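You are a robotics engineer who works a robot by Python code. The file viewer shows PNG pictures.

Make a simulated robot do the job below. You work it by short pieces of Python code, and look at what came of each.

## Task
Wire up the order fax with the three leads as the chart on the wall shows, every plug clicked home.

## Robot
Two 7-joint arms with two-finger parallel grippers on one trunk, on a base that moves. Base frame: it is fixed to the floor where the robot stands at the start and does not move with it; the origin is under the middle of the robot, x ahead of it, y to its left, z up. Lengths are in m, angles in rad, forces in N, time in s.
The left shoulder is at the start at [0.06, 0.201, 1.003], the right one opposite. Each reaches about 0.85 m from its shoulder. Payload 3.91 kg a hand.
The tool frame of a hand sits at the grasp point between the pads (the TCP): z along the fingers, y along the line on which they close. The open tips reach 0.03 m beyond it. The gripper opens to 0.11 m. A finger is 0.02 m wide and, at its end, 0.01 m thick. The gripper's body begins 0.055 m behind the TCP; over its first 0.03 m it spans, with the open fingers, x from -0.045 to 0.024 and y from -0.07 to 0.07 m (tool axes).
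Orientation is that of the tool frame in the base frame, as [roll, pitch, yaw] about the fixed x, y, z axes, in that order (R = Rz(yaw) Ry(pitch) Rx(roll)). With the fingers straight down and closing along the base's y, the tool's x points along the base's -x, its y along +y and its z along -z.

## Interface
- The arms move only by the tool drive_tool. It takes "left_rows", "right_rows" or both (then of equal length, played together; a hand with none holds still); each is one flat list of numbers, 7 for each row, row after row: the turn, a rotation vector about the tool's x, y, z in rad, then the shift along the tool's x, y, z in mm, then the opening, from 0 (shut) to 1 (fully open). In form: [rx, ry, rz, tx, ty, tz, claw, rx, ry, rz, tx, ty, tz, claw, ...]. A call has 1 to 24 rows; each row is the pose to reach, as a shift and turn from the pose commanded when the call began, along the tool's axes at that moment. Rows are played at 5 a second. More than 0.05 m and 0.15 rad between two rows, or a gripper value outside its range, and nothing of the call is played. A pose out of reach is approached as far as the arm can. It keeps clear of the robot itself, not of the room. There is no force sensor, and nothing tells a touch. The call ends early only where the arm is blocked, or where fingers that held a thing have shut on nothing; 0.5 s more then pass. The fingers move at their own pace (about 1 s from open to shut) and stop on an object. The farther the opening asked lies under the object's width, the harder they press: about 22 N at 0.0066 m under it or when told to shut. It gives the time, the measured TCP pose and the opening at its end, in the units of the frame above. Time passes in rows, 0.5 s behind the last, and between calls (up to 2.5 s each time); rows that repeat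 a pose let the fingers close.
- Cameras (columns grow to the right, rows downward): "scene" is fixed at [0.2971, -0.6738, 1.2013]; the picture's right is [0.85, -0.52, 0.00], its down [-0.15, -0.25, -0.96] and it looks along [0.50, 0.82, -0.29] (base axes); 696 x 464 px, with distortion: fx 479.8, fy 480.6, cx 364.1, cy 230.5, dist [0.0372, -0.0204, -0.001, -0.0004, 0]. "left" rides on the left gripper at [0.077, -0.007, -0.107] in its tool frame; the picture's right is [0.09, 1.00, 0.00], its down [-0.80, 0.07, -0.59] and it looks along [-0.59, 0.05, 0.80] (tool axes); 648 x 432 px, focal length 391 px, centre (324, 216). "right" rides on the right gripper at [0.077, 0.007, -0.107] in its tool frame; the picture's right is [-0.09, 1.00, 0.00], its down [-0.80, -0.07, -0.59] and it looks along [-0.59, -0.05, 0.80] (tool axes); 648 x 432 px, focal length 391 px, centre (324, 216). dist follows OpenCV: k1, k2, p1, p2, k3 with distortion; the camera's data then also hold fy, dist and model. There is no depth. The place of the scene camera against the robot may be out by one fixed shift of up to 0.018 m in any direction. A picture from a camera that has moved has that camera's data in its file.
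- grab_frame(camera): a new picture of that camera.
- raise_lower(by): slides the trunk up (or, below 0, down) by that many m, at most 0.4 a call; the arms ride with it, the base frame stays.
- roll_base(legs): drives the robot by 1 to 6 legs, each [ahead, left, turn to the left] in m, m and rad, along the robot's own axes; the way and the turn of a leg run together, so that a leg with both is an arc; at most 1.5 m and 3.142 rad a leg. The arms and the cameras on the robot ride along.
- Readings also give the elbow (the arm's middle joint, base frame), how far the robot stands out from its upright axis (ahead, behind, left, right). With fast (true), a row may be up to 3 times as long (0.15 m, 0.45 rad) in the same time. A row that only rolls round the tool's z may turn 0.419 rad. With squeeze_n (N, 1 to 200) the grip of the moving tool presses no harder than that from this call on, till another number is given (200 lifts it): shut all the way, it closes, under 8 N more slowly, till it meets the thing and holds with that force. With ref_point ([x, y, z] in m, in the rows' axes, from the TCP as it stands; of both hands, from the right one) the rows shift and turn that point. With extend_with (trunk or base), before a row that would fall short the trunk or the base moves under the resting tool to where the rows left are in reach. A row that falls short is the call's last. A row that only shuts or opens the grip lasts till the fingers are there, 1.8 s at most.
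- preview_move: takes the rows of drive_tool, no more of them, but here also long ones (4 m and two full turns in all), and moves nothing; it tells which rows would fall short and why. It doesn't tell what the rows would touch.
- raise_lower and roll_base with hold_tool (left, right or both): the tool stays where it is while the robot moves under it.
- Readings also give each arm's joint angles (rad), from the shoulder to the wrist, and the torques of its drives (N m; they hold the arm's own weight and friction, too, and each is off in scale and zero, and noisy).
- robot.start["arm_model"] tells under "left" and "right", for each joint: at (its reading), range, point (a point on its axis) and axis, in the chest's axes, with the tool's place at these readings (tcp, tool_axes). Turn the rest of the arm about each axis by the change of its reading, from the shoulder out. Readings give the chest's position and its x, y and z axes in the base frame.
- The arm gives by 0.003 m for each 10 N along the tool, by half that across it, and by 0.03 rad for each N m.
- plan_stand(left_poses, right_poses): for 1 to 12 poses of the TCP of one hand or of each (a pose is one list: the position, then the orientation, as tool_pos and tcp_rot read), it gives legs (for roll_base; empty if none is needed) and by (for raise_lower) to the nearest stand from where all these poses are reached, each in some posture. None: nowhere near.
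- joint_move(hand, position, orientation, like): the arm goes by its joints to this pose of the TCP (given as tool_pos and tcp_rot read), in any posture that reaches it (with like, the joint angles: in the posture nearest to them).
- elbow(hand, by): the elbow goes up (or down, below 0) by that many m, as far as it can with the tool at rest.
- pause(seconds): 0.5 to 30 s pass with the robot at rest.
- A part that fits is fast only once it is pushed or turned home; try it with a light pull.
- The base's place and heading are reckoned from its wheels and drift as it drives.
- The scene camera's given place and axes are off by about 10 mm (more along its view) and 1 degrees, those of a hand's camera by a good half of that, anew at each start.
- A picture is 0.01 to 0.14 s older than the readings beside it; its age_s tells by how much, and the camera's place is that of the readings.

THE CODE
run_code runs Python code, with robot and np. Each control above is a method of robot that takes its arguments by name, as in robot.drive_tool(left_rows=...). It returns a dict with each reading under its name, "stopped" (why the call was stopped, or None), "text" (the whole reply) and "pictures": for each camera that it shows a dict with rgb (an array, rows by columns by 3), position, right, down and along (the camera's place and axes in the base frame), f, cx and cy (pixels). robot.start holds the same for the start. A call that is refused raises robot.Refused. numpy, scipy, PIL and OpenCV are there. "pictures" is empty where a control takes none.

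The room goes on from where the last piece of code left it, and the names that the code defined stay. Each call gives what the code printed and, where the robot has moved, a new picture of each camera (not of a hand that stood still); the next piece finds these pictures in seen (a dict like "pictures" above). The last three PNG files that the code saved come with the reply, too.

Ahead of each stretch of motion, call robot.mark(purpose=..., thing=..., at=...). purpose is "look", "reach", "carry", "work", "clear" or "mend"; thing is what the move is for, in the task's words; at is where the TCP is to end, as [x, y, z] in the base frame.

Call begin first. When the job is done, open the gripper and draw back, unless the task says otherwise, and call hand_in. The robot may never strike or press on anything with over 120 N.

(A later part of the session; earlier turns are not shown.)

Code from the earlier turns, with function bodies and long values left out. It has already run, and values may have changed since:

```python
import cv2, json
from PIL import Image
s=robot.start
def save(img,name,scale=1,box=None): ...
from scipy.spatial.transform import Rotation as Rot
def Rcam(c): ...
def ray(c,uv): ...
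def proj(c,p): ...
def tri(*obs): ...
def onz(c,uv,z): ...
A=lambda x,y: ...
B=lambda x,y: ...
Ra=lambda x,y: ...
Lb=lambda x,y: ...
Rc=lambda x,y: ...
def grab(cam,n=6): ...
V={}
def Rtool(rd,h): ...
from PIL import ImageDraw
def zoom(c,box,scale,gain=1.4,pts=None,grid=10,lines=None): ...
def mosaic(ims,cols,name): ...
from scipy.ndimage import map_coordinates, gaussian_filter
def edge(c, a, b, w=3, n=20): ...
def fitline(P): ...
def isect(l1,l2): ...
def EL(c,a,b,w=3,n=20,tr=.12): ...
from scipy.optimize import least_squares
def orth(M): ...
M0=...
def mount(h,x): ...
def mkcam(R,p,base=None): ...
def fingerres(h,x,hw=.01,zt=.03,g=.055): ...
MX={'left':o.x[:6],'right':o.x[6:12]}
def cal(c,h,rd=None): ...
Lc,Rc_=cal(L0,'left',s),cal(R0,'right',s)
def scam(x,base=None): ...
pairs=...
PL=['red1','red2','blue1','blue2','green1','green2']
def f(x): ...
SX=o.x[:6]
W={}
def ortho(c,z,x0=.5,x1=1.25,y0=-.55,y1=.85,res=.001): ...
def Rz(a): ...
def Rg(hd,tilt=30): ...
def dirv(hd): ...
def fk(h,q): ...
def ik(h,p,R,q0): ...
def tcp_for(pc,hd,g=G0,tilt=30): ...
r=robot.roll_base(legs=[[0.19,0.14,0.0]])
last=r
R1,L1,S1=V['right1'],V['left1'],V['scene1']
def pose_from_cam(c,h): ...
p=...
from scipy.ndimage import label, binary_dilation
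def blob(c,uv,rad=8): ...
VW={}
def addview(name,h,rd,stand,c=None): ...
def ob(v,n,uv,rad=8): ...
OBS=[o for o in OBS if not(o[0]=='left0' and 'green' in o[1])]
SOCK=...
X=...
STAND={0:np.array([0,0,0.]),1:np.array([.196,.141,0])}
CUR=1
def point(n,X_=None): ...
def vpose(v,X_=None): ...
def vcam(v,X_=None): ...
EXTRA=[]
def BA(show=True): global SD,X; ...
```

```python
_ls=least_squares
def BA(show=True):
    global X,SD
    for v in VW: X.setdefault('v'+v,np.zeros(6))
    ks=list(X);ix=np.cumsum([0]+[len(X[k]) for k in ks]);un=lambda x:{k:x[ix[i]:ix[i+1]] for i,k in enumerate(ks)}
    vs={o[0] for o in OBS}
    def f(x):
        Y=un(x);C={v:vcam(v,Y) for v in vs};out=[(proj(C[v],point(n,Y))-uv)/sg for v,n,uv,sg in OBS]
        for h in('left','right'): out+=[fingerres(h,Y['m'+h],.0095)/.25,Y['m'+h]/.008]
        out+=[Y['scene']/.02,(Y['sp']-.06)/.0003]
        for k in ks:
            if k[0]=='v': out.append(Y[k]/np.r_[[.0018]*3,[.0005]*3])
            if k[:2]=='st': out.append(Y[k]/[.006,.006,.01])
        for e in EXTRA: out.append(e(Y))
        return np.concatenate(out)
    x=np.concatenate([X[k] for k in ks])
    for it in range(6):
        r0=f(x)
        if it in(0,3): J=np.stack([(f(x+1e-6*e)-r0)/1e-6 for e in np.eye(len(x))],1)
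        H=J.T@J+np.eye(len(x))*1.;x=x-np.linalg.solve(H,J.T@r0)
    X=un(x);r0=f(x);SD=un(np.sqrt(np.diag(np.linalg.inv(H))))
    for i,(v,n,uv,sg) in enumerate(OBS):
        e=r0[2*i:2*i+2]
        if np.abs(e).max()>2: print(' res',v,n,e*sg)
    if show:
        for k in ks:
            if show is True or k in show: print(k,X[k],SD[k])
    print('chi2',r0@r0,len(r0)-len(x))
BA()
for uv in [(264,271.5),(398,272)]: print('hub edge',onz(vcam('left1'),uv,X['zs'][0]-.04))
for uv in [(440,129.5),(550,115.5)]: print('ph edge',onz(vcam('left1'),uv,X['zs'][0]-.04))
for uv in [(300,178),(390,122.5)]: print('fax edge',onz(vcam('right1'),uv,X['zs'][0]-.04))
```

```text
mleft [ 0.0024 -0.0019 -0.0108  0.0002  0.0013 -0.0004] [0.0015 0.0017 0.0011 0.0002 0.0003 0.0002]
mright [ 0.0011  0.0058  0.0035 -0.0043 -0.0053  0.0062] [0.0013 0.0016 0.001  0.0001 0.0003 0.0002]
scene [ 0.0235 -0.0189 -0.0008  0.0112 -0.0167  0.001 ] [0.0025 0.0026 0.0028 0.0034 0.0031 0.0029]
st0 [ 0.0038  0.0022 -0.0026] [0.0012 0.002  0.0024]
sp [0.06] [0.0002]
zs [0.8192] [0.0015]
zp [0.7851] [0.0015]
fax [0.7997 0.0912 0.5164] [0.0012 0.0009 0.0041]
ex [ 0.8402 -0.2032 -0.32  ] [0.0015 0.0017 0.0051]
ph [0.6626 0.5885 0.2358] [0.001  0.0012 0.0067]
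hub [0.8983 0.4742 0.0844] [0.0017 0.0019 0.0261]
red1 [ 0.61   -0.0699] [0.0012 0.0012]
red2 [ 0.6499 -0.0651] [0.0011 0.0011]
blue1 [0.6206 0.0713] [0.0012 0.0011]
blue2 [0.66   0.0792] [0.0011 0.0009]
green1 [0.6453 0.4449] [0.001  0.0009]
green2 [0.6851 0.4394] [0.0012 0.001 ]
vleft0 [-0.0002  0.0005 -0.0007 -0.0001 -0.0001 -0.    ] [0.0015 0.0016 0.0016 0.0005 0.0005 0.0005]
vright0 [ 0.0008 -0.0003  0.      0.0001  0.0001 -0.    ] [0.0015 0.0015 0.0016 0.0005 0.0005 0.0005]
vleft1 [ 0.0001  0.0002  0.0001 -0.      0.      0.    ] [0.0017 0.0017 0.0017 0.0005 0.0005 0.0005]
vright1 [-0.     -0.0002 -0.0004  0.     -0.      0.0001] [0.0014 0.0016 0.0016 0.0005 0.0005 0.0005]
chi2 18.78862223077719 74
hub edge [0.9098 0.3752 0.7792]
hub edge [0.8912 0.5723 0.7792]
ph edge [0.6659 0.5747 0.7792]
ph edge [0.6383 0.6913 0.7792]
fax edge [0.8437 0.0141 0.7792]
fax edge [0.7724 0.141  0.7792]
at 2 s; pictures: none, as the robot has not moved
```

```python
from scipy.interpolate import PchipInterpolator
from scipy.spatial.transform import Slerp
G0=np.array([.0005,0,.030])
CP={h:vpose(h+'1') for h in('left','right')};CL={'left':1.,'right':1.}
def path(h,wps,vmax=.04,wmax=.13,n=None,nmin=2,start=None):
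    # wps: list of (p,R,claw); smooth path with soft start and stop
    p0,R0_=start or CP[h];P=np.array([p0]+[w[0] for w in wps]);Rs=Rot.from_matrix([R0_]+[w[1] for w in wps]);C=[CL[h]]+[w[2] for w in wps]
    d=np.maximum(np.maximum(np.linalg.norm(np.diff(P,axis=0),axis=1)/vmax,(Rs[:-1].inv()*Rs[1:]).magnitude()/wmax),1e-3)
    t=np.r_[0,np.cumsum(d)];fp=PchipInterpolator(t,P);fr=Slerp(t,Rs)
    tt=np.linspace(0,t[-1],400);Q=fr(tt);dd=np.maximum(np.maximum(np.linalg.norm(np.diff(fp(tt),axis=0),axis=1)/vmax,(Q[:-1].inv()*Q[1:]).magnitude()/wmax),1e-9);S_=np.r_[0,np.cumsum(dd)]
    n=n or max(nmin,int(np.ceil(S_[-1]+1.6)))
    w=np.minimum(1,np.minimum(np.arange(1,n+1),np.arange(n,0,-1))/2.5);u=np.clip(np.interp(np.cumsum(w)/w.sum()*S_[-1],S_,tt),0,t[-1])
    return [(fp(a),fr(a).as_matrix(),float(np.interp(a,t,C))) for a in u]
def torows(h,ps):
    p0,R0_=CP[h];out=[]
    for p,R,c in ps: out+=list(Rot.from_matrix(R0_.T@R).as_rotvec())+list(R0_.T@(p-p0)*1000)+[c]
    return [float(v) for v in out]
def brief(r,hs):
    print('t',r['time'],'stopped:',r['stopped'],'chest z',r['chest position'][2])
    for h in hs: print(h,'pos',r[h+'_tool_pos'],'meas-cmd mm',((r[h+'_tool_pos']-CP[h][0])*1000).round(1),'rot',Rot.from_matrix(Rtool(r,h)@CP[h][1].T).as_rotvec().round(3),'gap',r[h+'_finger_gap'],'\n  q',r[h+'_joint angles'],'tq',r[h+'_joint torques'],'elbow',r[h+'_elbow'])
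    ex=[l for l in r['text'].split('\n') if l.split(':')[0] not in s]
    if ex: print(ex)
LOG=[]
def play(left=None,right=None,**kw):
    global last
    d={h:ps for h,ps in(('left',left),('right',right)) if ps}
    r=robot.drive_tool(**{h+'_rows':torows(h,ps) for h,ps in d.items()},**kw)
    for h,ps in d.items(): CP[h]=(np.array(ps[-1][0]),ps[-1][1]);CL[h]=ps[-1][2]
    brief(r,d);last=r;LOG.append({k:v for k,v in r.items() if k!='pictures'})
    if r['stopped']:
        for h in d: CP[h]=(np.array(r[h+'_tool_pos']),Rtool(r,h))
    return r
def prev(left=None,right=None):
    d={h:ps for h,ps in(('left',left),('right',right)) if ps}
    print(robot.preview_move(**{h+'_rows':torows(h,ps) for h,ps in d.items()})['text'])
def mark(pu,th,p): robot.mark(purpose=pu,thing=th,at=[float(v) for v in p])
def shd(n): return np.degrees(X[SOCK[n][0]][2])
pg,Rg_=tcp_for(point('blue2'),-79,G0);pre=pg-Rg_[:,2]*.045
pi_,Ri=tcp_for(point('LAN')-.012*dirv(shd('LAN')),shd('LAN'),G0)
ps=path('right',[(pre-Rg_[:,2]*.04,Rg_,.28),(pre,Rg_,.28)]);print(len(ps))
prev(right=ps+[(pg,Rg_,.28),(pg+[0,0,.06],Rg_,.28),(pi_-.04*dirv(30),Ri,.28),(pi_,Ri,.28)])
```

```text
14
every row is in reach
at 2 s; pictures: scene
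```

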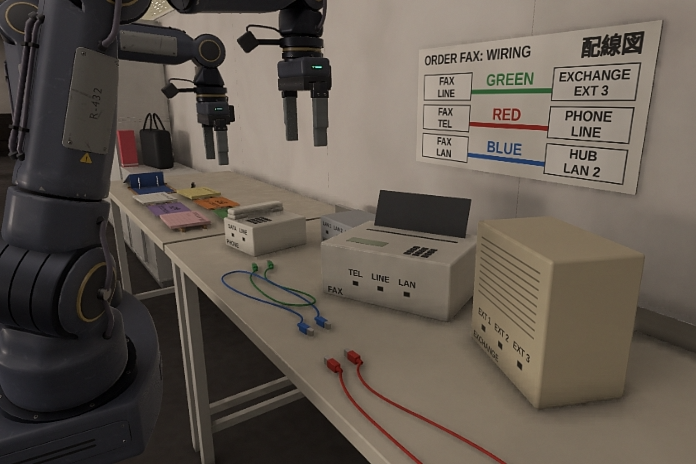

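```python
mark('reach','plug of the blue lead',pg)
r=play(right=ps)
NV=[1]
def snap(h,n=5):
    NV[0]+=1;name=h+str(NV[0]);V[name]=grab(h,n);V[name]['rd']={k:v for k,v in last.items() if k!='pictures'};addview(name,h,last,CUR);VW[name]['cmd']=CP[h];print('view',name,'avg-cmd',((VW[name]['p']-CP[h][0])*1000).round(1),Rot.from_matrix(VW[name]['R']@CP[h][1].T).as_rotvec());return name
v=snap('right')
def boxlines(c,p,R,lo,hi):
    import itertools
    C=np.array(list(itertools.product(*zip(lo,hi))));uv=proj(c,p+C@R.T)
    return [(uv[i],uv[j]) for i in range(8) for j in range(i) if bin(i^j).count('1')==1]
DIM=dict(L=.024,W=.014,H=.012,nl=.014,nw=.011,nh=.009)
def pluglines(c,p,R):
    D=DIM;return boxlines(c,p,R,(-D['L']/2,-D['W']/2,-D['H']/2),(D['L']/2,D['W']/2,D['H']/2))+boxlines(c,p,R,(D['L']/2,-D['nw']/2,-D['nh']/2),(D['L']/2+D['nl'],D['nw']/2,D['nh']/2))
def around(c,p,w=40,h=40):
    u,v=proj(c,p);return (int(u-w),int(v-h),int(u+w),int(v+h))
c=vcam(v);p=point('blue2');bx=around(c,p,40,45)
mosaic([zoom(c,bx,9),zoom(c,bx,9,lines=pluglines(c,p,Rz(np.radians(-79))))],2,'a.png')
```

```text
t 6.1 stopped: None chest z 1.0019
right pos [0.654, 0.1145, 0.8514] meas-cmd mm [ 1.  -1.1  1.1] rot [ 0.001 -0.    -0.003] gap 0.0317 
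  q [-1.15, 1.208, -0.845, 1.532, 0.016, 1.03, 1.92] tq [-4.13, -14.04, -3.73, -3.74, -0.44, 0.06, -0.05] elbow [0.3825, 0.1677, 1.2131]
["right joints allow a turn about the tool's z of: [1.571, -5.585]"]
view right2 avg-cmd [-0.1 -0.6  1.3] [-0.0001 -0.0005 -0.0018]
at 6 s; pictures: scene, right, a.png
```

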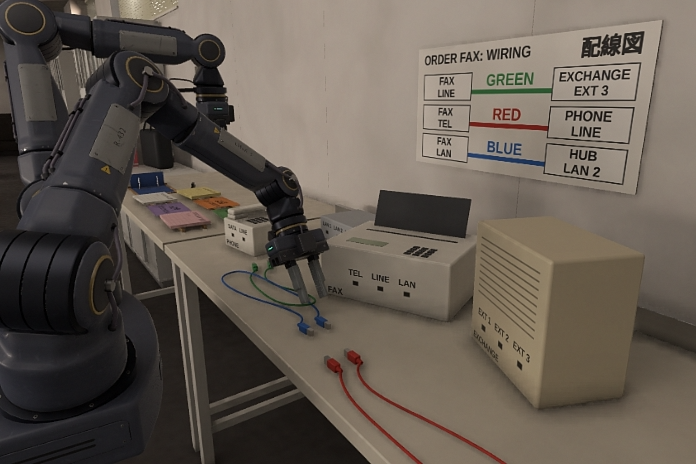

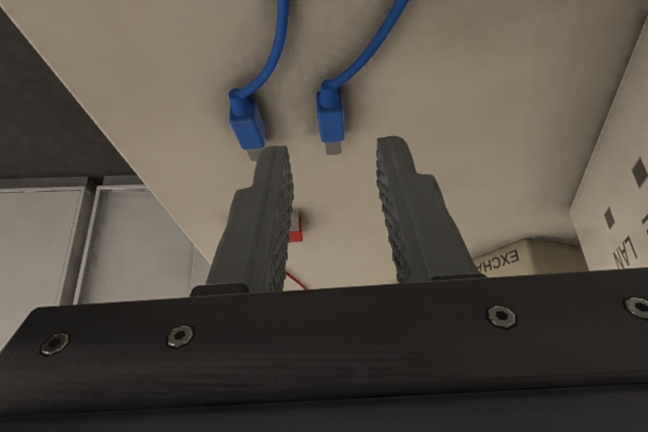

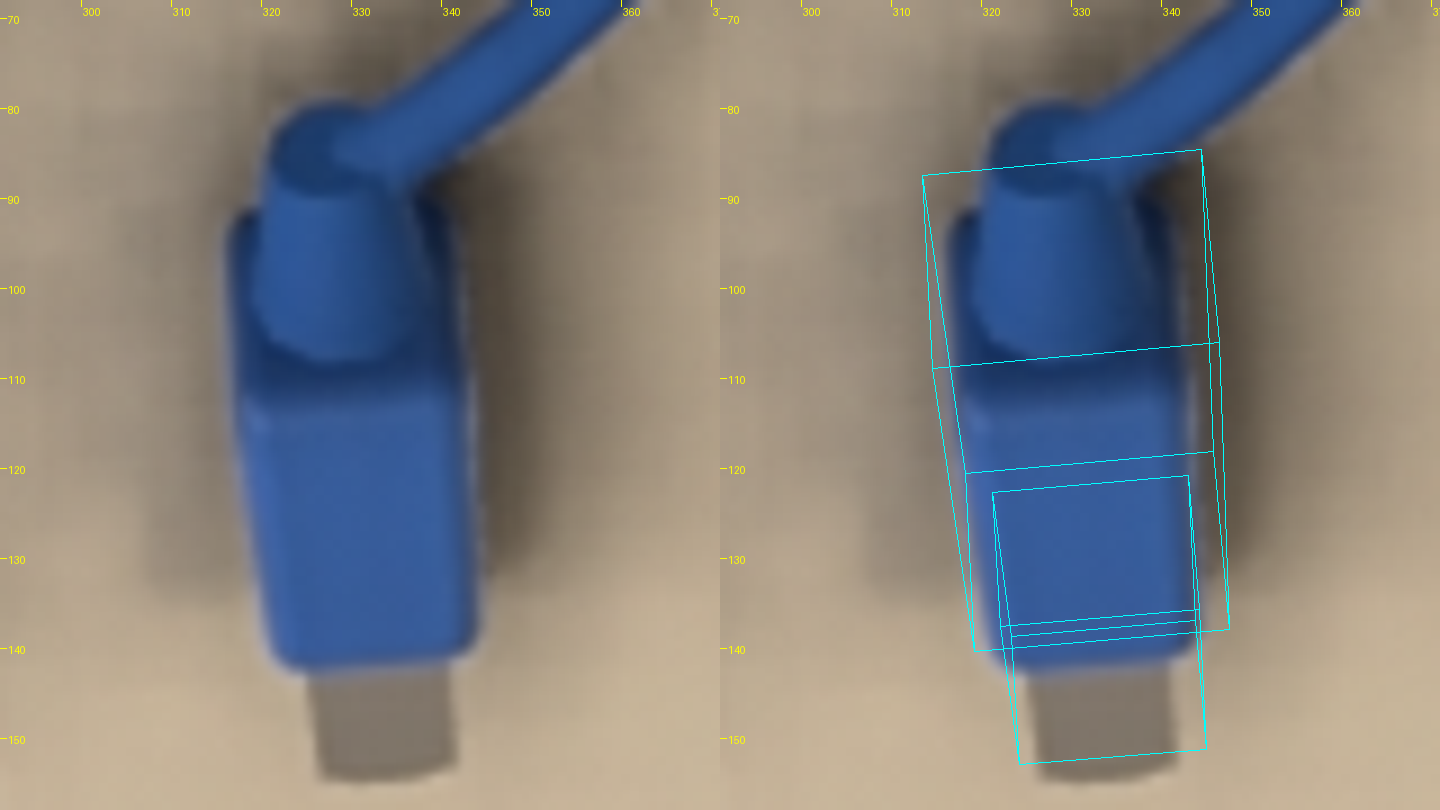

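```python
ob('right2','blue2',(330.5,115.7),0);ob('right2','LAN',(609,217),16);ob('right2','LINE',(640,172),20)
BA(['zs','zp','fax','blue2','blue1','vright2','mright'])
def face(c,n,w=.015,h=.015,res=.0001,gain=1.4,grid=True):
    p=point(n);a=X[SOCK[n][0]][2];l=np.array([-np.sin(a),np.cos(a),0])
    U,Z=np.meshgrid(np.arange(w,-w,-res),np.arange(h,-h,-res))
    uv=proj(c,p+U.reshape(-1,1)*l+Z.reshape(-1,1)*[0,0,1]).reshape(*U.shape,2).astype(np.float32)-.5
    im=cv2.remap(c['rgb'].astype(np.float32),uv[...,0],uv[...,1],cv2.INTER_CUBIC)
    im=Image.fromarray(np.clip(im*gain,0,255).astype(np.uint8));d=ImageDraw.Draw(im)
    if grid:
      for i in np.arange(-.01,.0101,.005):
        for j in np.arange(-.01,.0101,.005):
            u,v=(w+i)/res,(h+j)/res;d.ellipse([u-1,v-1,u+1,v+1],fill=(255,0,255))
    return im
mosaic([face(vcam(v),n) for v,n in [('right2','LINE'),('right2','LAN'),('right0','TEL'),('right0','LINE'),('scene0','LAN'),('scene0','TEL'),('scene0','EXT3'),('right0','EXT3'),('right1','LAN2'),('left1','PLINE'),('left1','DATA'),('right1','LAN')]],4,'a.png')
DIM.update(W=.012,H=.012,nw=.0085,nh=.0085)
ims=[]
for v,n,hd,w in [('right2','blue1',-79,45),('right0','blue2',-79,22),('scene0','blue1',-79,15),('left0','red1',95.6,22),('left0','green2',82.5,22),('right1','red2',95.6,26)]:
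    c=vcam(v);p=point(n);bx=around(c,p+.004*dirv(hd),w,w);ims+=[zoom(c,bx,180/w,grid=0),zoom(c,bx,180/w,lines=pluglines(c,p,Rz(np.radians(hd))),grid=0)]
mosaic(ims,4,'b.png')
zoom(V['right2'],(275,200,320,250),16).save('c.png')
```

```text
mright [ 0.0011  0.0054  0.0035 -0.0044 -0.0052  0.0061] [0.0011 0.0015 0.001  0.0001 0.0002 0.0001]
zs [0.8206] [0.0007]
zp [0.7858] [0.0008]
fax [0.7986 0.0903 0.5168] [0.0007 0.0007 0.0029]
blue1 [0.6204 0.071 ] [0.0009 0.001 ]
blue2 [0.6598 0.0789] [0.0005 0.0007]
vright2 [-0.0002  0.0004  0.0008  0.0001  0.0003 -0.0001] [0.0017 0.0017 0.0016 0.0004 0.0004 0.0005]
chi2 23.868969661060422 80
at 6 s; pictures: a.png, b.png, c.png
```

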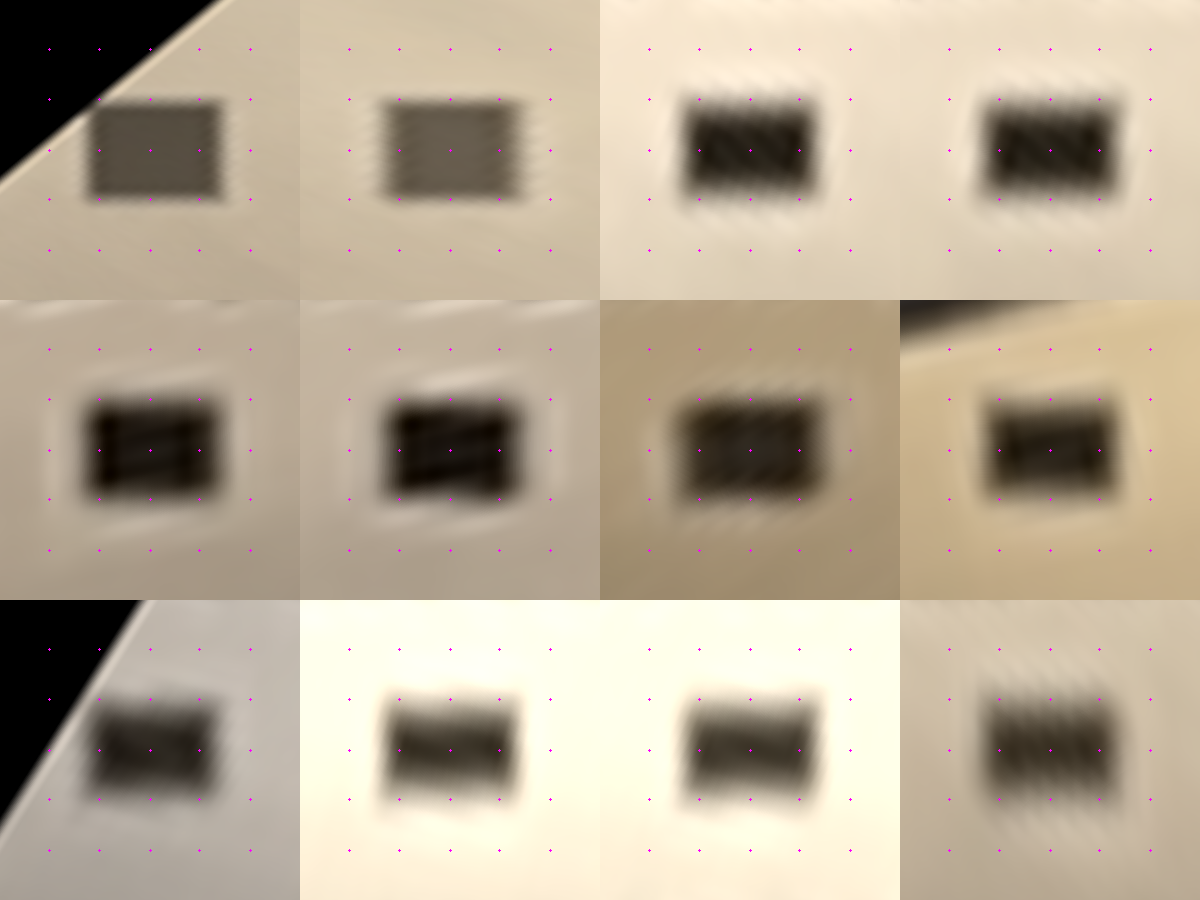

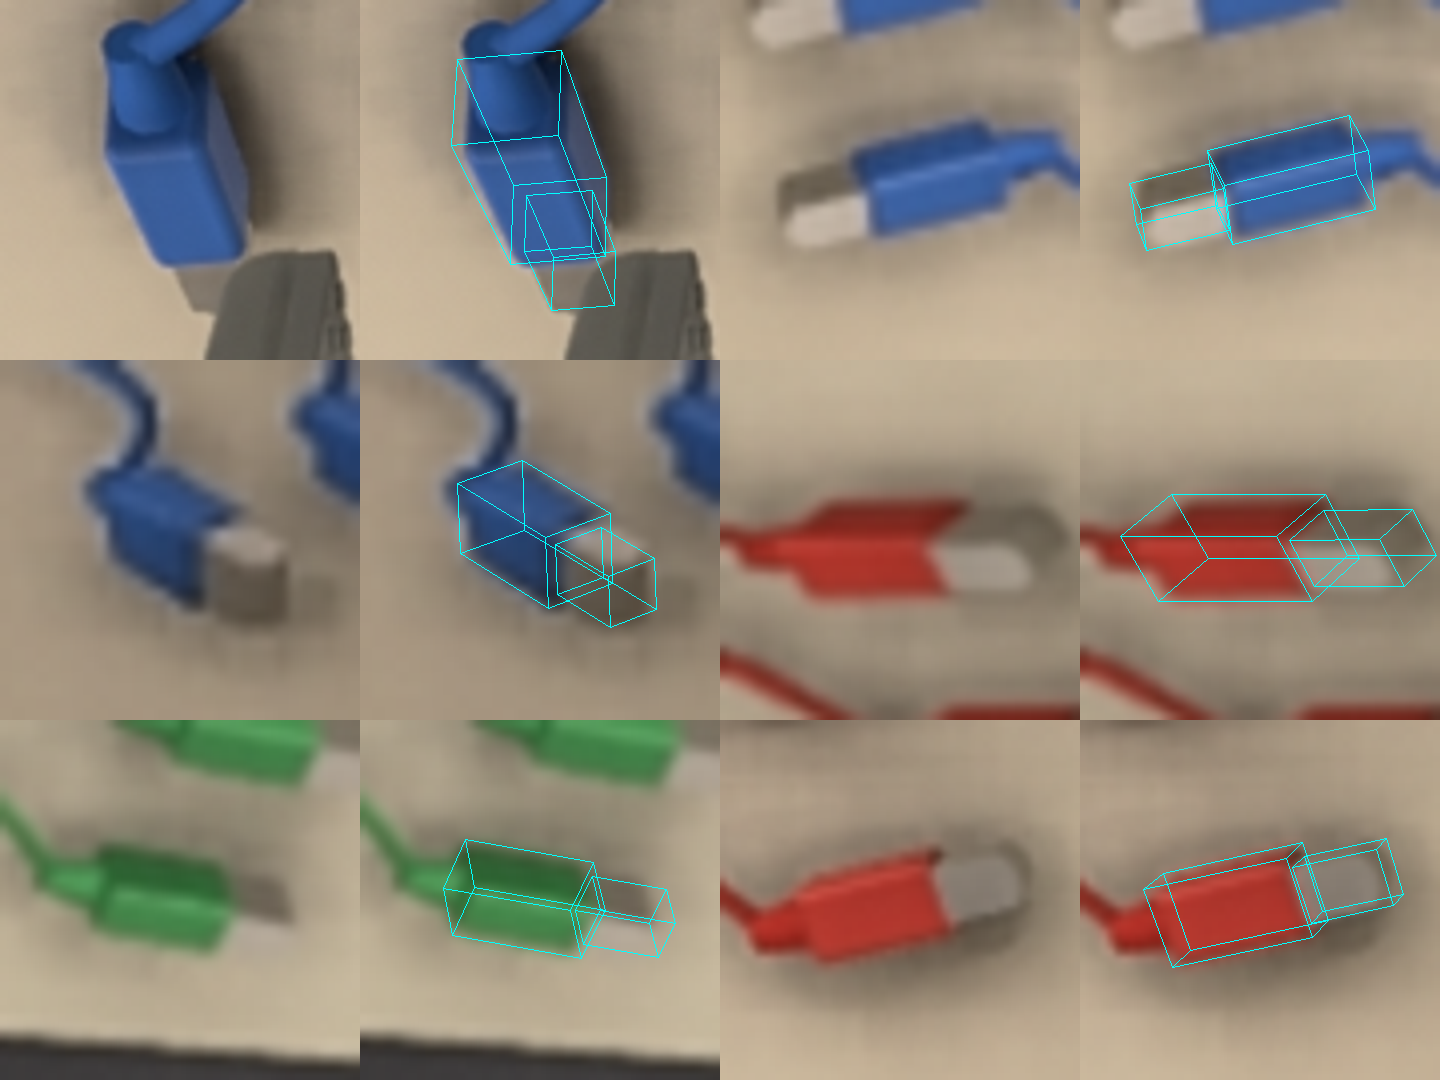

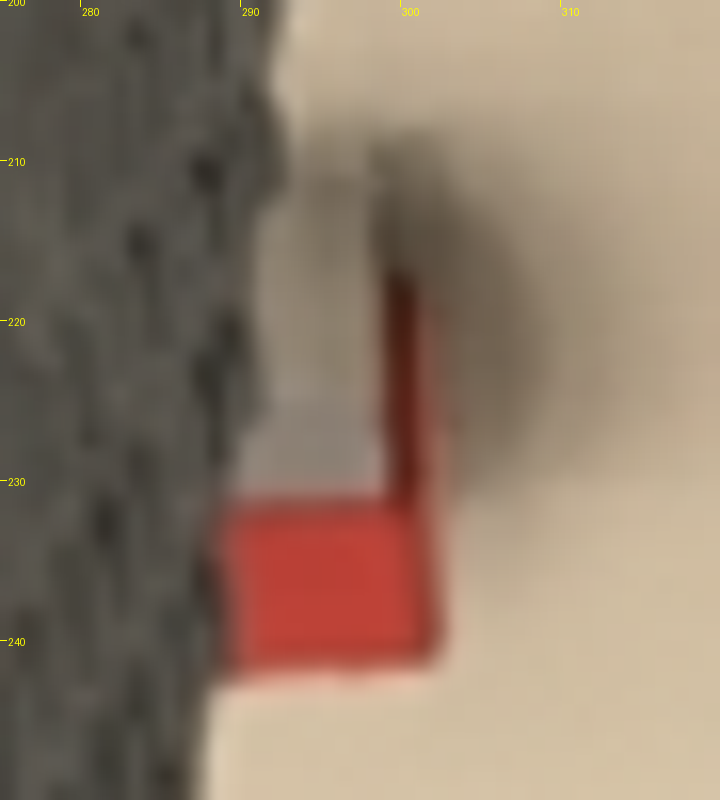

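```python
import itertools,time
def plugparts(D):
    N=np.array([n for n in itertools.product([-1,0,1],repeat=3) if any(n)],float);N/=np.linalg.norm(N,axis=1)[:,None]
    r=D['r'];body=(N,np.abs(N)@(np.array([D['L'],D['W'],D['H']])/2-r)+r)
    a=np.arange(12)*np.pi/6;k=(D['b0']-D['b1'])/D['bl'];Nc=np.stack([-k*np.ones(12),np.cos(a),np.sin(a)],1)
    boot=(np.r_[Nc,[[-1,0,0],[1,0,0]]],np.r_[np.full(12,D['b0']+k*D['L']/2),D['L']/2+D['bl'],0])
    e=D['L']/2+D['nl'];cl=D['cl'];ky,kz=D['cy']/cl,D['cz']/cl
    nose=(np.array([[1,0,0],[-1,0,0],[0,1,0],[0,-1,0],[0,0,1],[0,0,-1],[ky,1,0],[ky,-1,0],[kz,0,1],[kz,0,-1.]]),
          np.array([e,0,D['nw']/2,D['nw']/2,D['nh']/2,D['nh']/2]+[D['nw']/2+ky*(e-cl)]*2+[D['nh']/2+kz*(e-cl)]*2))
    return [body,boot,nose]
def cast(o,d,parts):
    T=np.full(len(d),np.inf,np.float32);lab=np.full(len(d),-1);NN=np.zeros((len(d),3),np.float32)
    for i,(N,b) in enumerate(parts):
        den=d@N.T.astype(np.float32);t=(b-N@o).astype(np.float32)/(den+1e-12)
        ti=np.where(den<0,t,-np.inf);j=ti.argmax(1);t0=ti[np.arange(len(d)),j];t1=np.where(den>=0,t,np.inf).min(1)
        m=(t0<t1)&(t0<T)&(t0>0);T[m]=t0[m];lab[m]=i;NN[m]=N[j[m]]
    return T,lab,NN
def rays(c,bx,ss):
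    U,Vv=np.meshgrid(bx[0]+(np.arange((bx[2]-bx[0])*ss)+.5)/ss,bx[1]+(np.arange((bx[3]-bx[1])*ss)+.5)/ss)
    if 'dist' in c:
        K=np.array([[c['f'],0,c['cx']],[0,c['fy'],c['cy']],[0,0,1.]]);xy=cv2.undistortPoints(np.stack([U.ravel(),Vv.ravel()],1)[:,None],K,np.array(c['dist']))[:,0]
    else: xy=np.stack([(U.ravel()-c['cx'])/c['f'],(Vv.ravel()-c['cy'])/c['f']],1)
    return (np.c_[xy,np.ones(len(xy))]@Rcam(c).T).astype(np.float32),U.shape
class Patch:
    def __init__(s,c,p,R,D,occ=None,pad=4,blur=.6):
        s.c=c;uv=np.array(boxlines(c,p,R,(-.021,-.0062,-.007),(.024,.0062,.007))).reshape(-1,2);H_,W_=c['rgb'].shape[:2]
        s.bx=(max(int(uv[:,0].min())-pad,0),max(int(uv[:,1].min())-pad,0),min(int(uv[:,0].max())+pad+1,W_),min(int(uv[:,1].max())+pad+1,H_))
        s.im=c['rgb'][s.bx[1]:s.bx[3],s.bx[0]:s.bx[2]].astype(np.float32);s.ss=2 if s.im.size>15000 else 4;s.blur=blur
        s.d,s.sh=rays(c,s.bx,s.ss);s.To=None
        if occ is not None: s.To=cast(c['position'],s.d,occ)[0]
        F=s.feat(p,R,D);a=F[...,0]+F[...,7];s.m=binary_dilation(a>.5,iterations=pad-1)
        if occ is not None: s.m&=~binary_dilation(s.occm>.1,iterations=2)
        Y,X_=np.indices(s.m.shape);Y=Y/Y.max()-.5;X_=X_/X_.max()-.5;s.bg=np.stack([X_**i*Y**j for i in range(4) for j in range(4-i)],-1)
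    def feat(s,p,R,D):
        T,lab,N=cast(R.T@(s.c['position']-p),s.d@R.astype(np.float32),plugparts(D));h,w=s.im.shape[:2]
        if s.To is not None:
            oc=s.To<T;lab[oc]=-1;s.occm=oc.reshape(h,s.ss,w,s.ss).mean((1,3))
        B_=np.c_[np.ones(len(N)),N,N**2].astype(np.float32);F=np.c_[B_*((lab==0)|(lab==1))[:,None],B_*(lab==2)[:,None]]
        return gaussian_filter(F.reshape(h,s.ss,w,s.ss,-1).mean((1,3)),(s.blur,s.blur,0))
    def res(s,p,R,D,img=False):
        F=s.feat(p,R,D);A_=np.concatenate([F,s.bg*(1-F[...,:1]-F[...,7:8])],-1);a=A_[s.m];y=s.im[s.m]
        co=np.linalg.solve(a.T@a+1e-2*np.eye(a.shape[1]),a.T@y)
        if img: return (A_@co)*s.m[...,None]
        e=a@co-y;mu=e.mean(1,keepdims=True);return ((e-mu)+mu*.6).ravel()/8
def GN(f,x,st,it=8,rob=None):
    x=np.array(x,float)
    for k in range(it):
        r0=f(x);J=np.stack([(f(x+e*h)-f(x-e*h))/2 for e,h in zip(np.eye(len(x)),st)],1)
        w=1/(1+(r0/1.5)**2)
        if rob: w[-rob:]=1
        H=J.T@(J*w[:,None]);dx=-np.linalg.solve(H+.01*np.eye(len(x)),J.T@(w*r0));x=x+np.clip(dx*1.3,-4,4)*st
        if np.abs(dx).max()<.1: break
    return x,np.sqrt(np.diag(np.linalg.inv(H)))*st,np.sqrt(np.mean(r0**2))
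DIM=dict(L=.022,W=.0118,H=.013,nl=.012,nw=.0082,nh=.0114,r=.0012,b0=.0045,b1=.0032,bl=.009,cl=.002,cy=.0012,cz=.0008)
sets={'blue2':(-79,['right0','right1','right2']),'red2':(95.6,['right0','right1','scene0']),'green2':(82.5,['left0','left1'])}
keys=['L','W','H','nl','nw','nh','b0','b1','bl','cy','cz']
t0=time.time();ims=[]
for n,(hd,vs) in sets.items():
    p0=point(n);PS=[Patch(vcam(v),p0,Rz(np.radians(hd)),DIM) for v in vs];nk=len(keys)
    def un(x):
        D=dict(DIM);D.update({k:DIM[k]+x[i] for i,k in enumerate(keys)});return D,Rz(np.radians(hd)+x[nk]),[p0+P.c['right']*x[nk+1+2*i]+P.c['down']*x[nk+2+2*i] for i,P in enumerate(PS)]
    def f(x):
        D,R,ps_=un(x);return np.concatenate([P.res(p,R,D) for P,p in zip(PS,ps_)]+[x[:nk]/.001])
    x,sd,rms=GN(f,np.zeros(nk+1+2*len(vs)),np.r_[[.0002]*nk,.015,[.0002]*2*len(vs)],6,nk);D,R,ps_=un(x)
    print(n,{k:round(D[k]*1000,1) for k in keys},hd+np.degrees(x[nk]),x[nk+1:]*1000,rms,time.time()-t0)
    for P,p,v in zip(PS,ps_,vs):
        OBS[:]=[o for o in OBS if not(o[0]==v and o[1]==n)];OBS.append((v,n,proj(P.c,p),.35))
        k=300/max(P.im.shape);b=(0,0,P.im.shape[1],P.im.shape[0]);ims+=[zoom(P.im,b,k,grid=0),zoom(P.res(p,R,D,True),b,k,grid=0)]
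mosaic(ims,4,'a.png')
```

```text
blue2 {'L': np.float64(23.6), 'W': np.float64(11.0), 'H': np.float64(12.7), 'nl': np.float64(12.8), 'nw': np.float64(8.1), 'nh': np.float64(11.0), 'b0': np.float64(4.1), 'b1': np.float64(2.7), 'bl': np.float64(9.8), 'cy': np.float64(-0.0), 'cz': np.float64(0.3)} -78.72251214207091 [-0.5179 -0.2137 -0.4167  0.1744  0.0822  0.5671] 0.458650192654017 10.672582864761353
red2 {'L': np.float64(23.1), 'W': np.float64(11.1), 'H': np.float64(12.7), 'nl': np.float64(12.9), 'nw': np.float64(8.1), 'nh': np.float64(11.3), 'b0': np.float64(4.4), 'b1': np.float64(2.6), 'bl': np.float64(10.4), 'cy': np.float64(1.8), 'cz': np.float64(1.1)} 96.35096924056269 [ 0.0838 -0.3078  0.4367 -0.0545  0.1813  0.3551] 0.4576276701641883 16.49885582923889
green2 {'L': np.float64(23.1), 'W': np.float64(11.2), 'H': np.float64(12.1), 'nl': np.float64(12.3), 'nw': np.float64(8.2), 'nh': np.float64(10.8), 'b0': np.float64(4.1), 'b1': np.float64(2.2), 'bl': np.float64(10.2), 'cy': np.float64(1.2), 'cz': np.float64(0.4)} 81.68109145002359 [-0.8442 -0.3036  0.3076  0.0327] 0.3325903176431876 20.257859706878662
at 6 s; pictures: a.png
```

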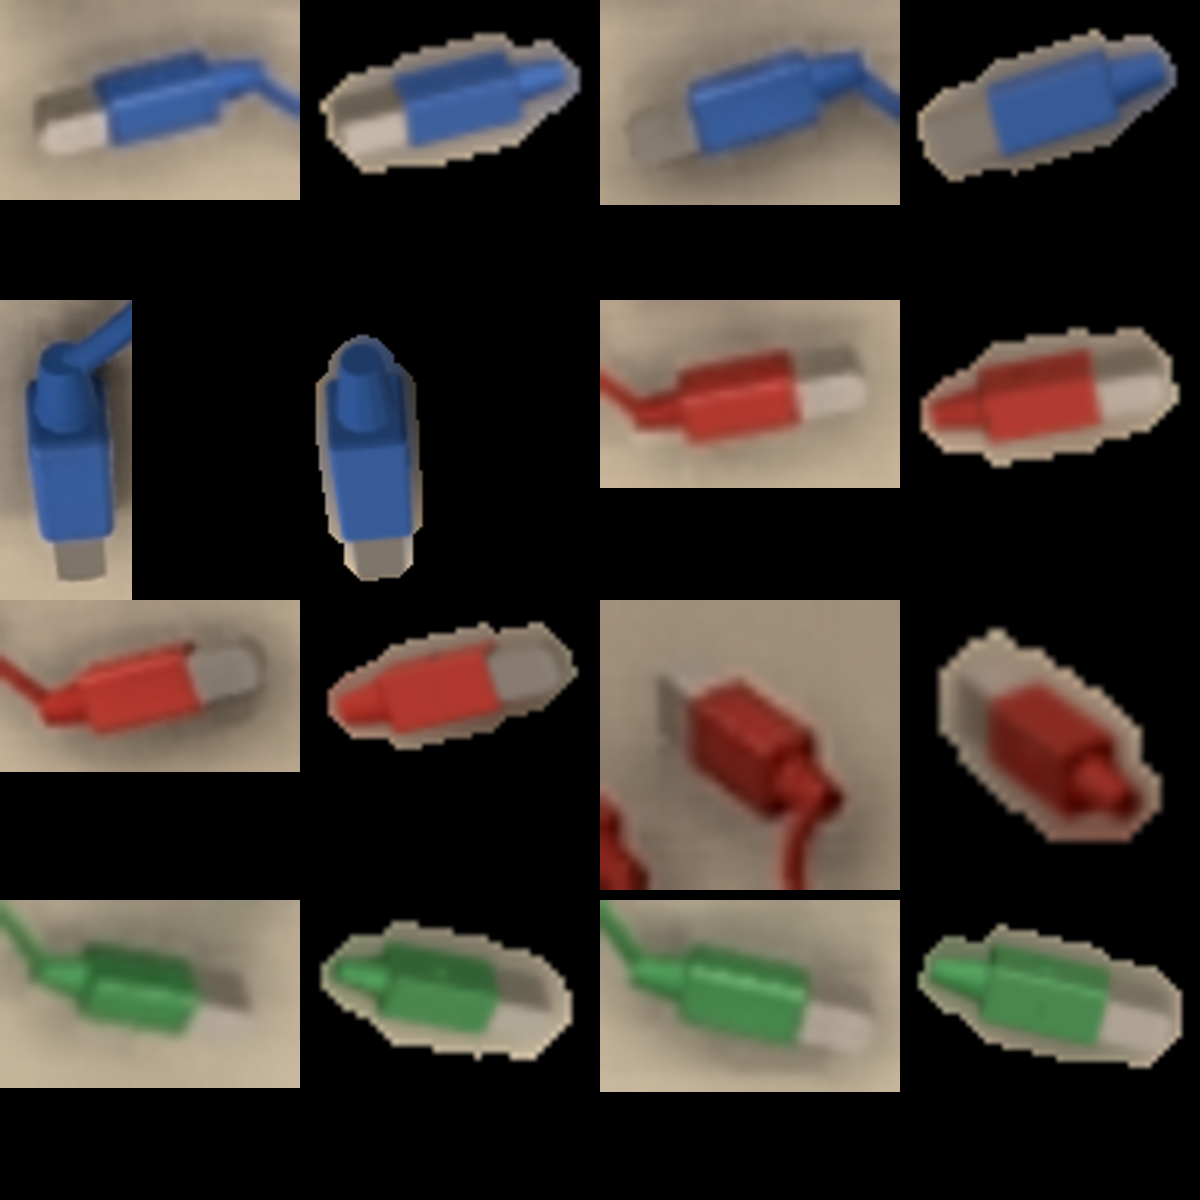

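```python
DIM=dict(L=.0236,W=.0112,H=.0128,nl=.013,nw=.0082,nh=.0113,r=.0012,b0=.0043,b1=.0028,bl=.010,cl=.002,cy=.0012,cz=.0005)
HD={'blue1':-78.8,'blue2':-78.8,'red1':96.3,'red2':96.3,'green1':82,'green2':82}
def fitplug2d(v,n,occ=None,fit_hd=False,sg=.35):
    p0=point(n);c=vcam(v);P=Patch(c,p0,Rz(np.radians(HD[n])),DIM,occ)
    un=lambda x:(p0+c['right']*x[0]+c['down']*x[1],Rz(np.radians(HD[n])+x[2]))
    x,sd,rms=GN(lambda x:np.r_[P.res(*un(x),DIM),x[2]/(.1 if fit_hd else .002)],np.zeros(3),np.array([.0002,.0002,.015]),10,1)
    OBS[:]=[o for o in OBS if not(o[0]==v and o[1]==n)];OBS.append((v,n,proj(c,un(x)[0]),sg));print(v,n,x[:2]*1000,HD[n]+np.degrees(x[2]),round(rms,2))
    return HD[n]+np.degrees(x[2])
for v,n in [('right0','blue1'),('right2','blue1'),('scene0','blue1'),('scene0','blue2'),('right0','red1'),('left0','red1'),('left0','red2'),('scene0','red1'),('left0','green1'),('left1','green1'),('scene0','green1'),('scene0','green2')]: fitplug2d(v,n,fit_hd=True)
BA(['zs','zp','fax','blue2','blue1','vright2'])
print('table from edges',[onz(vcam('right2'),uv,X['zp'][0]-.0064) for uv in[(600,133)]])
c=vcam('right2');E=edge(c,(640,30),(575,195),4,8);nf=dirv(shd('LAN'))
for e in E:
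    o_,d_=ray(c,e);print((o_+d_*((point('LAN')-o_)@nf)/(d_@nf))[2].round(4),end=' ')
```

```text
right0 blue1 [-0.3559  0.0944] -79.26865598648139 0.48
right2 blue1 [0.6738 0.4193] -79.33025403668552 0.67
scene0 blue1 [0.2646 0.1443] -80.18807025665761 0.65
scene0 blue2 [0.1627 0.3887] -80.20995396867895 0.62
right0 red1 [-0.2223  0.0485] 96.65792054958997 0.46
left0 red1 [1.1144 0.0036] 96.69321862898597 0.46
left0 red2 [ 1.442  -0.1593] 96.53039530848808 0.53
scene0 red1 [0.5227 0.5851] 96.82010025915332 0.51
left0 green1 [-0.6124 -0.1988] 82.11866592228593 0.34
left1 green1 [0.3641 0.2197] 82.2085972382503 0.37
scene0 green1 [0.5329 0.7511] 82.13773573009017 0.52
scene0 green2 [-0.4828  0.7297] 81.94374605740103 0.51
zs [0.8205] [0.0007]
zp [0.7856] [0.0007]
fax [0.7987 0.0903 0.5158] [0.0006 0.0006 0.0028]
blue1 [0.6209 0.0708] [0.0005 0.0006]
blue2 [0.6599 0.0784] [0.0005 0.0006]
vright2 [ 0.0003 -0.0006  0.0003  0.      0.0006 -0.0002] [0.0016 0.0016 0.0016 0.0004 0.0004 0.0005]
chi2 25.932401341774842 82
table from edges [array([0.8158, 0.0639, 0.7792])]
0.7827 0.7827 0.7828 0.7826 0.7827 0.7828 0.7826 0.7827
at 6 s; pictures: none, as the robot has not moved
```

```python
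ZT=.780
HD.update(blue1=-79.2,blue2=-79.0,red1=96.6,red2=96.5,green1=82.1,green2=82)
def nosegrasp(n,tilt=0):
    R=Rg(HD[n],tilt);tip=point(n)+dirv(HD[n])*.0238;tip[2]=ZT+.0022;return tip-R[:,2]*.03,R
def corr(v,p,R):
    # command that brings the tool from its adjusted pose in view v to (p,R)
    pa,Ra_=vpose(v);pc,Rc2=VW[v]['cmd'];return p+(pc-pa),Rc2@Ra_.T@R
p,R=nosegrasp('blue2');p=corr('right2',p,R)[0]
ps=path('right',[(p+[0,0,.022],R,.26),(p,R,.26)],vmax=.02);ps.append((p,R,0.));print(len(ps),p)
mark('reach','plug of the blue lead',p)
r=play(right=ps);v=snap('right')
c=vcam(v);p=point('blue2');bx=around(c,p,50,70)
mosaic([zoom(c,bx,6),zoom(c,bx,6,lines=pluglines(c,p,Rz(np.radians(-79))))],2,'a.png')
```

```text
9 [0.6645 0.055  0.8111]
t 8.9 stopped: None chest z 1.0019
right pos [0.664, 0.0552, 0.8114] meas-cmd mm [-0.5  0.2  0.3] rot [0.003 0.002 0.   ] gap 0.007 
  q [-0.7, 0.925, -0.606, 1.716, 0.213, 0.714, 1.484] tq [-5.1, -12.46, -1.19, -4.01, 0.05, -0.12, -0.02] elbow [0.4618, 0.0303, 1.2526]
["right joints allow a turn about the tool's z of: [2.094, -5.411]"]
view right3 avg-cmd [ 0.4  0.  -0.1] [0.0026 0.0023 0.0006]
at 9 s; pictures: scene, right, a.png
```

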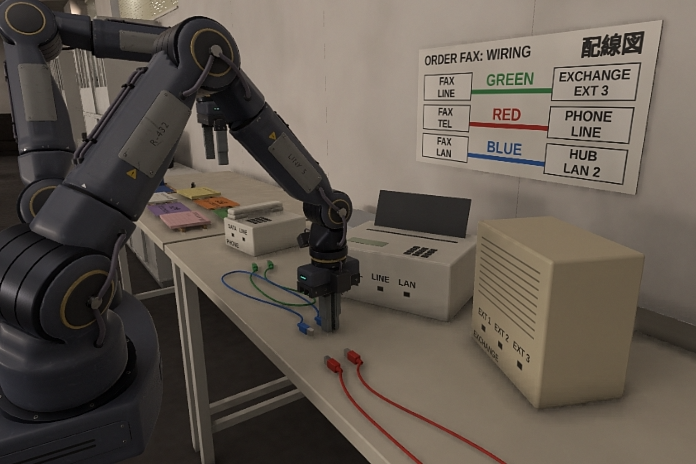

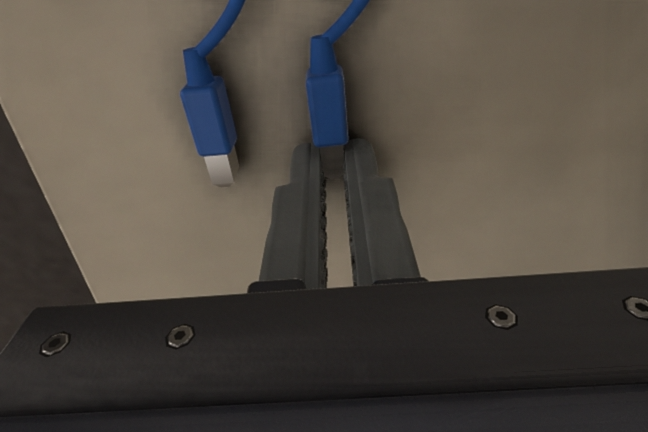

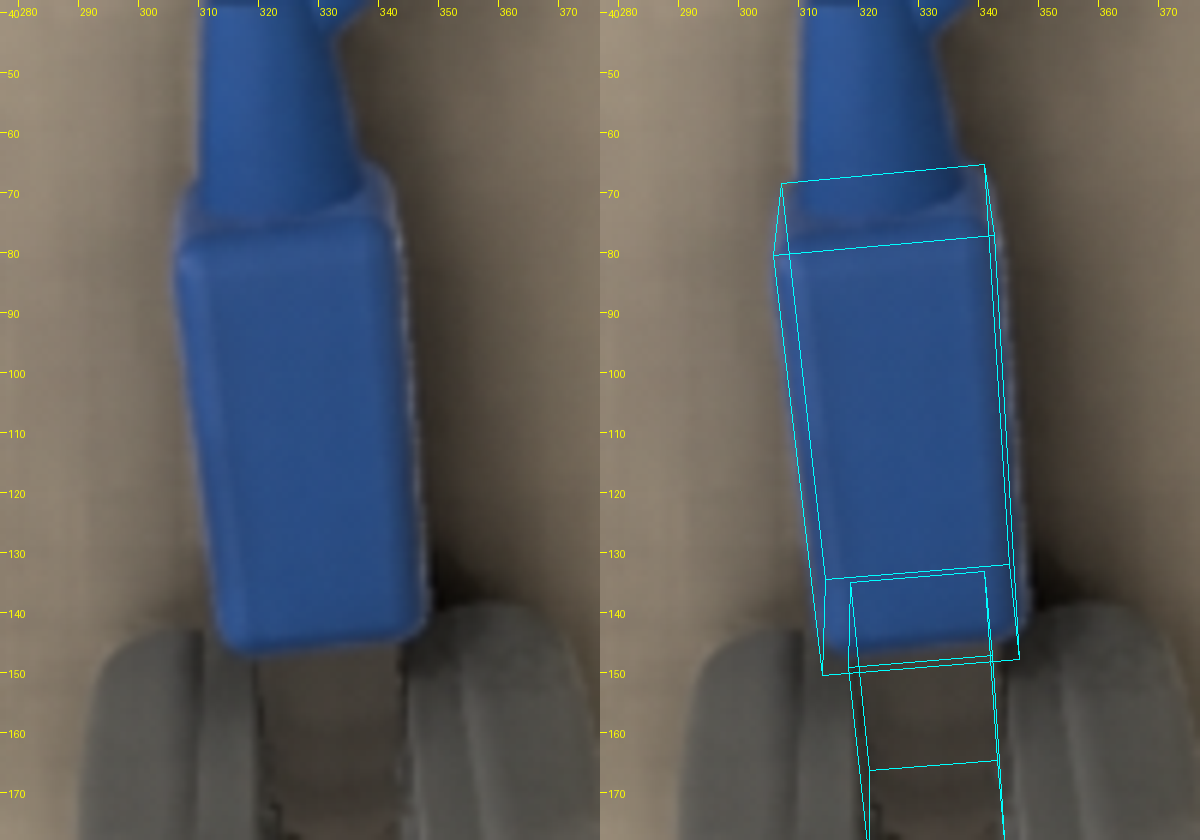

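```python
n='blue1';vs=['right2','right3','right0'];hd=HD[n];p0=point(n);PS=[Patch(vcam(v),p0,Rz(np.radians(hd)),DIM,pad=7 if v=='right3' else 4) for v in vs];keys=['L','W','H','nl','nw','nh','b0','b1','bl','cy','cz','cl','r'];nk=len(keys)
def un(x):
    D=dict(DIM);D.update({k:DIM[k]+x[i] for i,k in enumerate(keys)});return D,Rz(np.radians(hd)+x[nk]),[p0+P.c['right']*x[nk+1+2*i]+P.c['down']*x[nk+2+2*i] for i,P in enumerate(PS)]
def f(x):
    D,R,ps_=un(x);return np.concatenate([P.res(p,R,D) for P,p in zip(PS,ps_)]+[x[:nk]/.001])
x,sd,rms=GN(f,np.zeros(nk+1+2*len(vs)),np.r_[[.0002]*nk,.015,[.0002]*2*len(vs)],8,nk);D,R,ps_=un(x)
print({k:float(round(D[k]*1000,1)) for k in keys},hd+np.degrees(x[nk]),x[nk+1:]*1000,rms)
P=PS[1];b=(0,0,P.im.shape[1],P.im.shape[0]);mosaic([zoom(P.im,b,6,1.8,grid=0),zoom(P.res(ps_[1],R,D,True),b,6,1.8,grid=0)],2,'a.png')
# plug frame as it lies: x along the plug, y thin axis, z wide axis
def Rx(a): return Rot.from_euler('x',a,degrees=True).as_matrix()
def Ry(a): return Rot.from_euler('y',a,degrees=True).as_matrix()
def chest(): return np.array(last['chest position'])
def dik(h,q,ps):
    # differential IK along a path, least joint motion
    q=np.array(q,float);Q=[q.copy()]
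    for w in ps:
        p,R=w[0]-chest(),w[1]
        for k in range(3):
            pp,RR,pts,ax=fk(h,q);J=np.r_[np.cross(ax,pp-pts).T,ax.T];e=np.r_[p-pp,cv2.Rodrigues(R@RR.T)[0].ravel()]
            q=q+J.T@np.linalg.solve(J@J.T+1e-4*np.eye(6),e)
        Q.append(q.copy())
    return np.array(Q)
pi_,Ri=tcp_for(point('LAN')-.012*dirv(shd('LAN')),shd('LAN'),G0)
for side,hd,leanA,pc in [(1,-30,45,(.68,.1,.88)),(1,-10,45,(.68,.1,.88)),(1,-10,60,(.68,.1,.88)),(1,0,45,(.68,.1,.88)),(-1,-79,20,(.66,.08,.88)),(-1,-79,35,(.65,.08,.88)),(-1,-60,30,(.65,.06,.88))]:
    # side=+1: the taking hand comes from the plug's left as it lay
    Rp=Rz(np.radians(hd))@Rx(side*leanA);pc=np.array(pc)
    RA=Rp@Rg(0,0);pA=pc+Rp@[.0238,0,.026];RB=Rp@Rx(-side*90)@Rg(0,30);pB=pc-RB@G0
    QA=dik('right',last['right_joint angles'],path('right',[(pA,RA,0)]))
    a=path('left',[(pB,RB,0)]);QB=dik('left',last['left_joint angles'],a+path('left',[(pi_,Ri,0)],start=(pB,RB)))
    print(side,hd,leanA,'\n A',QA[-1].round(2),'\n B',QB[len(a)].round(2),'ins',QB[-1].round(2),'elbow',fk('left',QB[len(a)])[2][3]+chest())
```

```text
{'L': 23.3, 'W': 11.5, 'H': 13.7, 'nl': 13.4, 'nw': 8.2, 'nh': 10.9, 'b0': 4.2, 'b1': 2.9, 'bl': 9.9, 'cy': 1.9, 'cz': 0.2, 'cl': 3.0, 'r': 1.8} -79.52011820220189 [-0.013  -0.1021 -0.102  -0.788  -0.0397 -0.078 ] 0.6333389648798371
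1 -30 45 
 A [0.31 0.6  0.46 1.95 0.28 0.26 0.23] 
 B [ 0.18  0.77  0.45  1.82  0.53  0.45 -0.66] ins [-1.02  1.56 -1.07  0.87  0.4   0.99  1.05] elbow [0.4861 0.4647 1.2174]
1 -10 45 
 A [ 0.25  0.69  0.37  1.73  0.32  0.64 -0.06] 
 B [ 0.25  0.75  0.62  2.03  0.44 -0.03 -0.34] ins [-1.05  1.62 -1.24  0.87  0.61  1.03  0.96] elbow [0.4779 0.4814 1.216 ]
1 -10 60 
 A [ 0.61  0.86  0.72  1.76  0.32  0.59 -0.23] 
 B [-0.29  0.61  0.12  2.   -0.19  0.05  0.45] ins [-0.95  1.46 -0.78  0.87  0.03  0.97  1.21] elbow [0.4416 0.3848 1.2814]
1 0 45 
 A [ 0.21  0.74  0.34  1.61  0.29  0.82 -0.16] 
 B [ 0.09  0.7   0.49  2.1   0.21 -0.23  0.1 ] ins [-1.06  1.63 -1.26  0.87  0.64  1.04  0.95] elbow [0.471  0.45   1.2398]
-1 -79 20 
 A [-0.67  0.95 -0.63  1.32  0.16  1.42  1.53] 
 B [-0.53  0.95  0.15  2.28 -2.72  1.29  1.31] ins [-0.41  1.42  0.65  0.87 -1.5   1.36  1.68] elbow [0.4923 0.278  1.2347]
-1 -79 35 
 A [-0.57  1.09 -0.59  1.11  0.17  1.73  1.54] 
 B [-0.47  0.78  0.23  2.27 -2.58  0.93  1.27] ins [-0.46  1.38  0.49  0.87 -1.35  1.3   1.67] elbow [0.4682 0.3237 1.2643]
-1 -60 30 
 A [-0.64  1.04 -0.58  1.2   0.02  1.6   1.28] 
 B [-0.77  0.96  0.18  2.09 -2.1   1.2   1.29] ins [-0.49  1.37  0.41  0.87 -1.28  1.26  1.66] elbow [0.4526 0.2286 1.252 ]
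at 9 s; pictures: a.png
```

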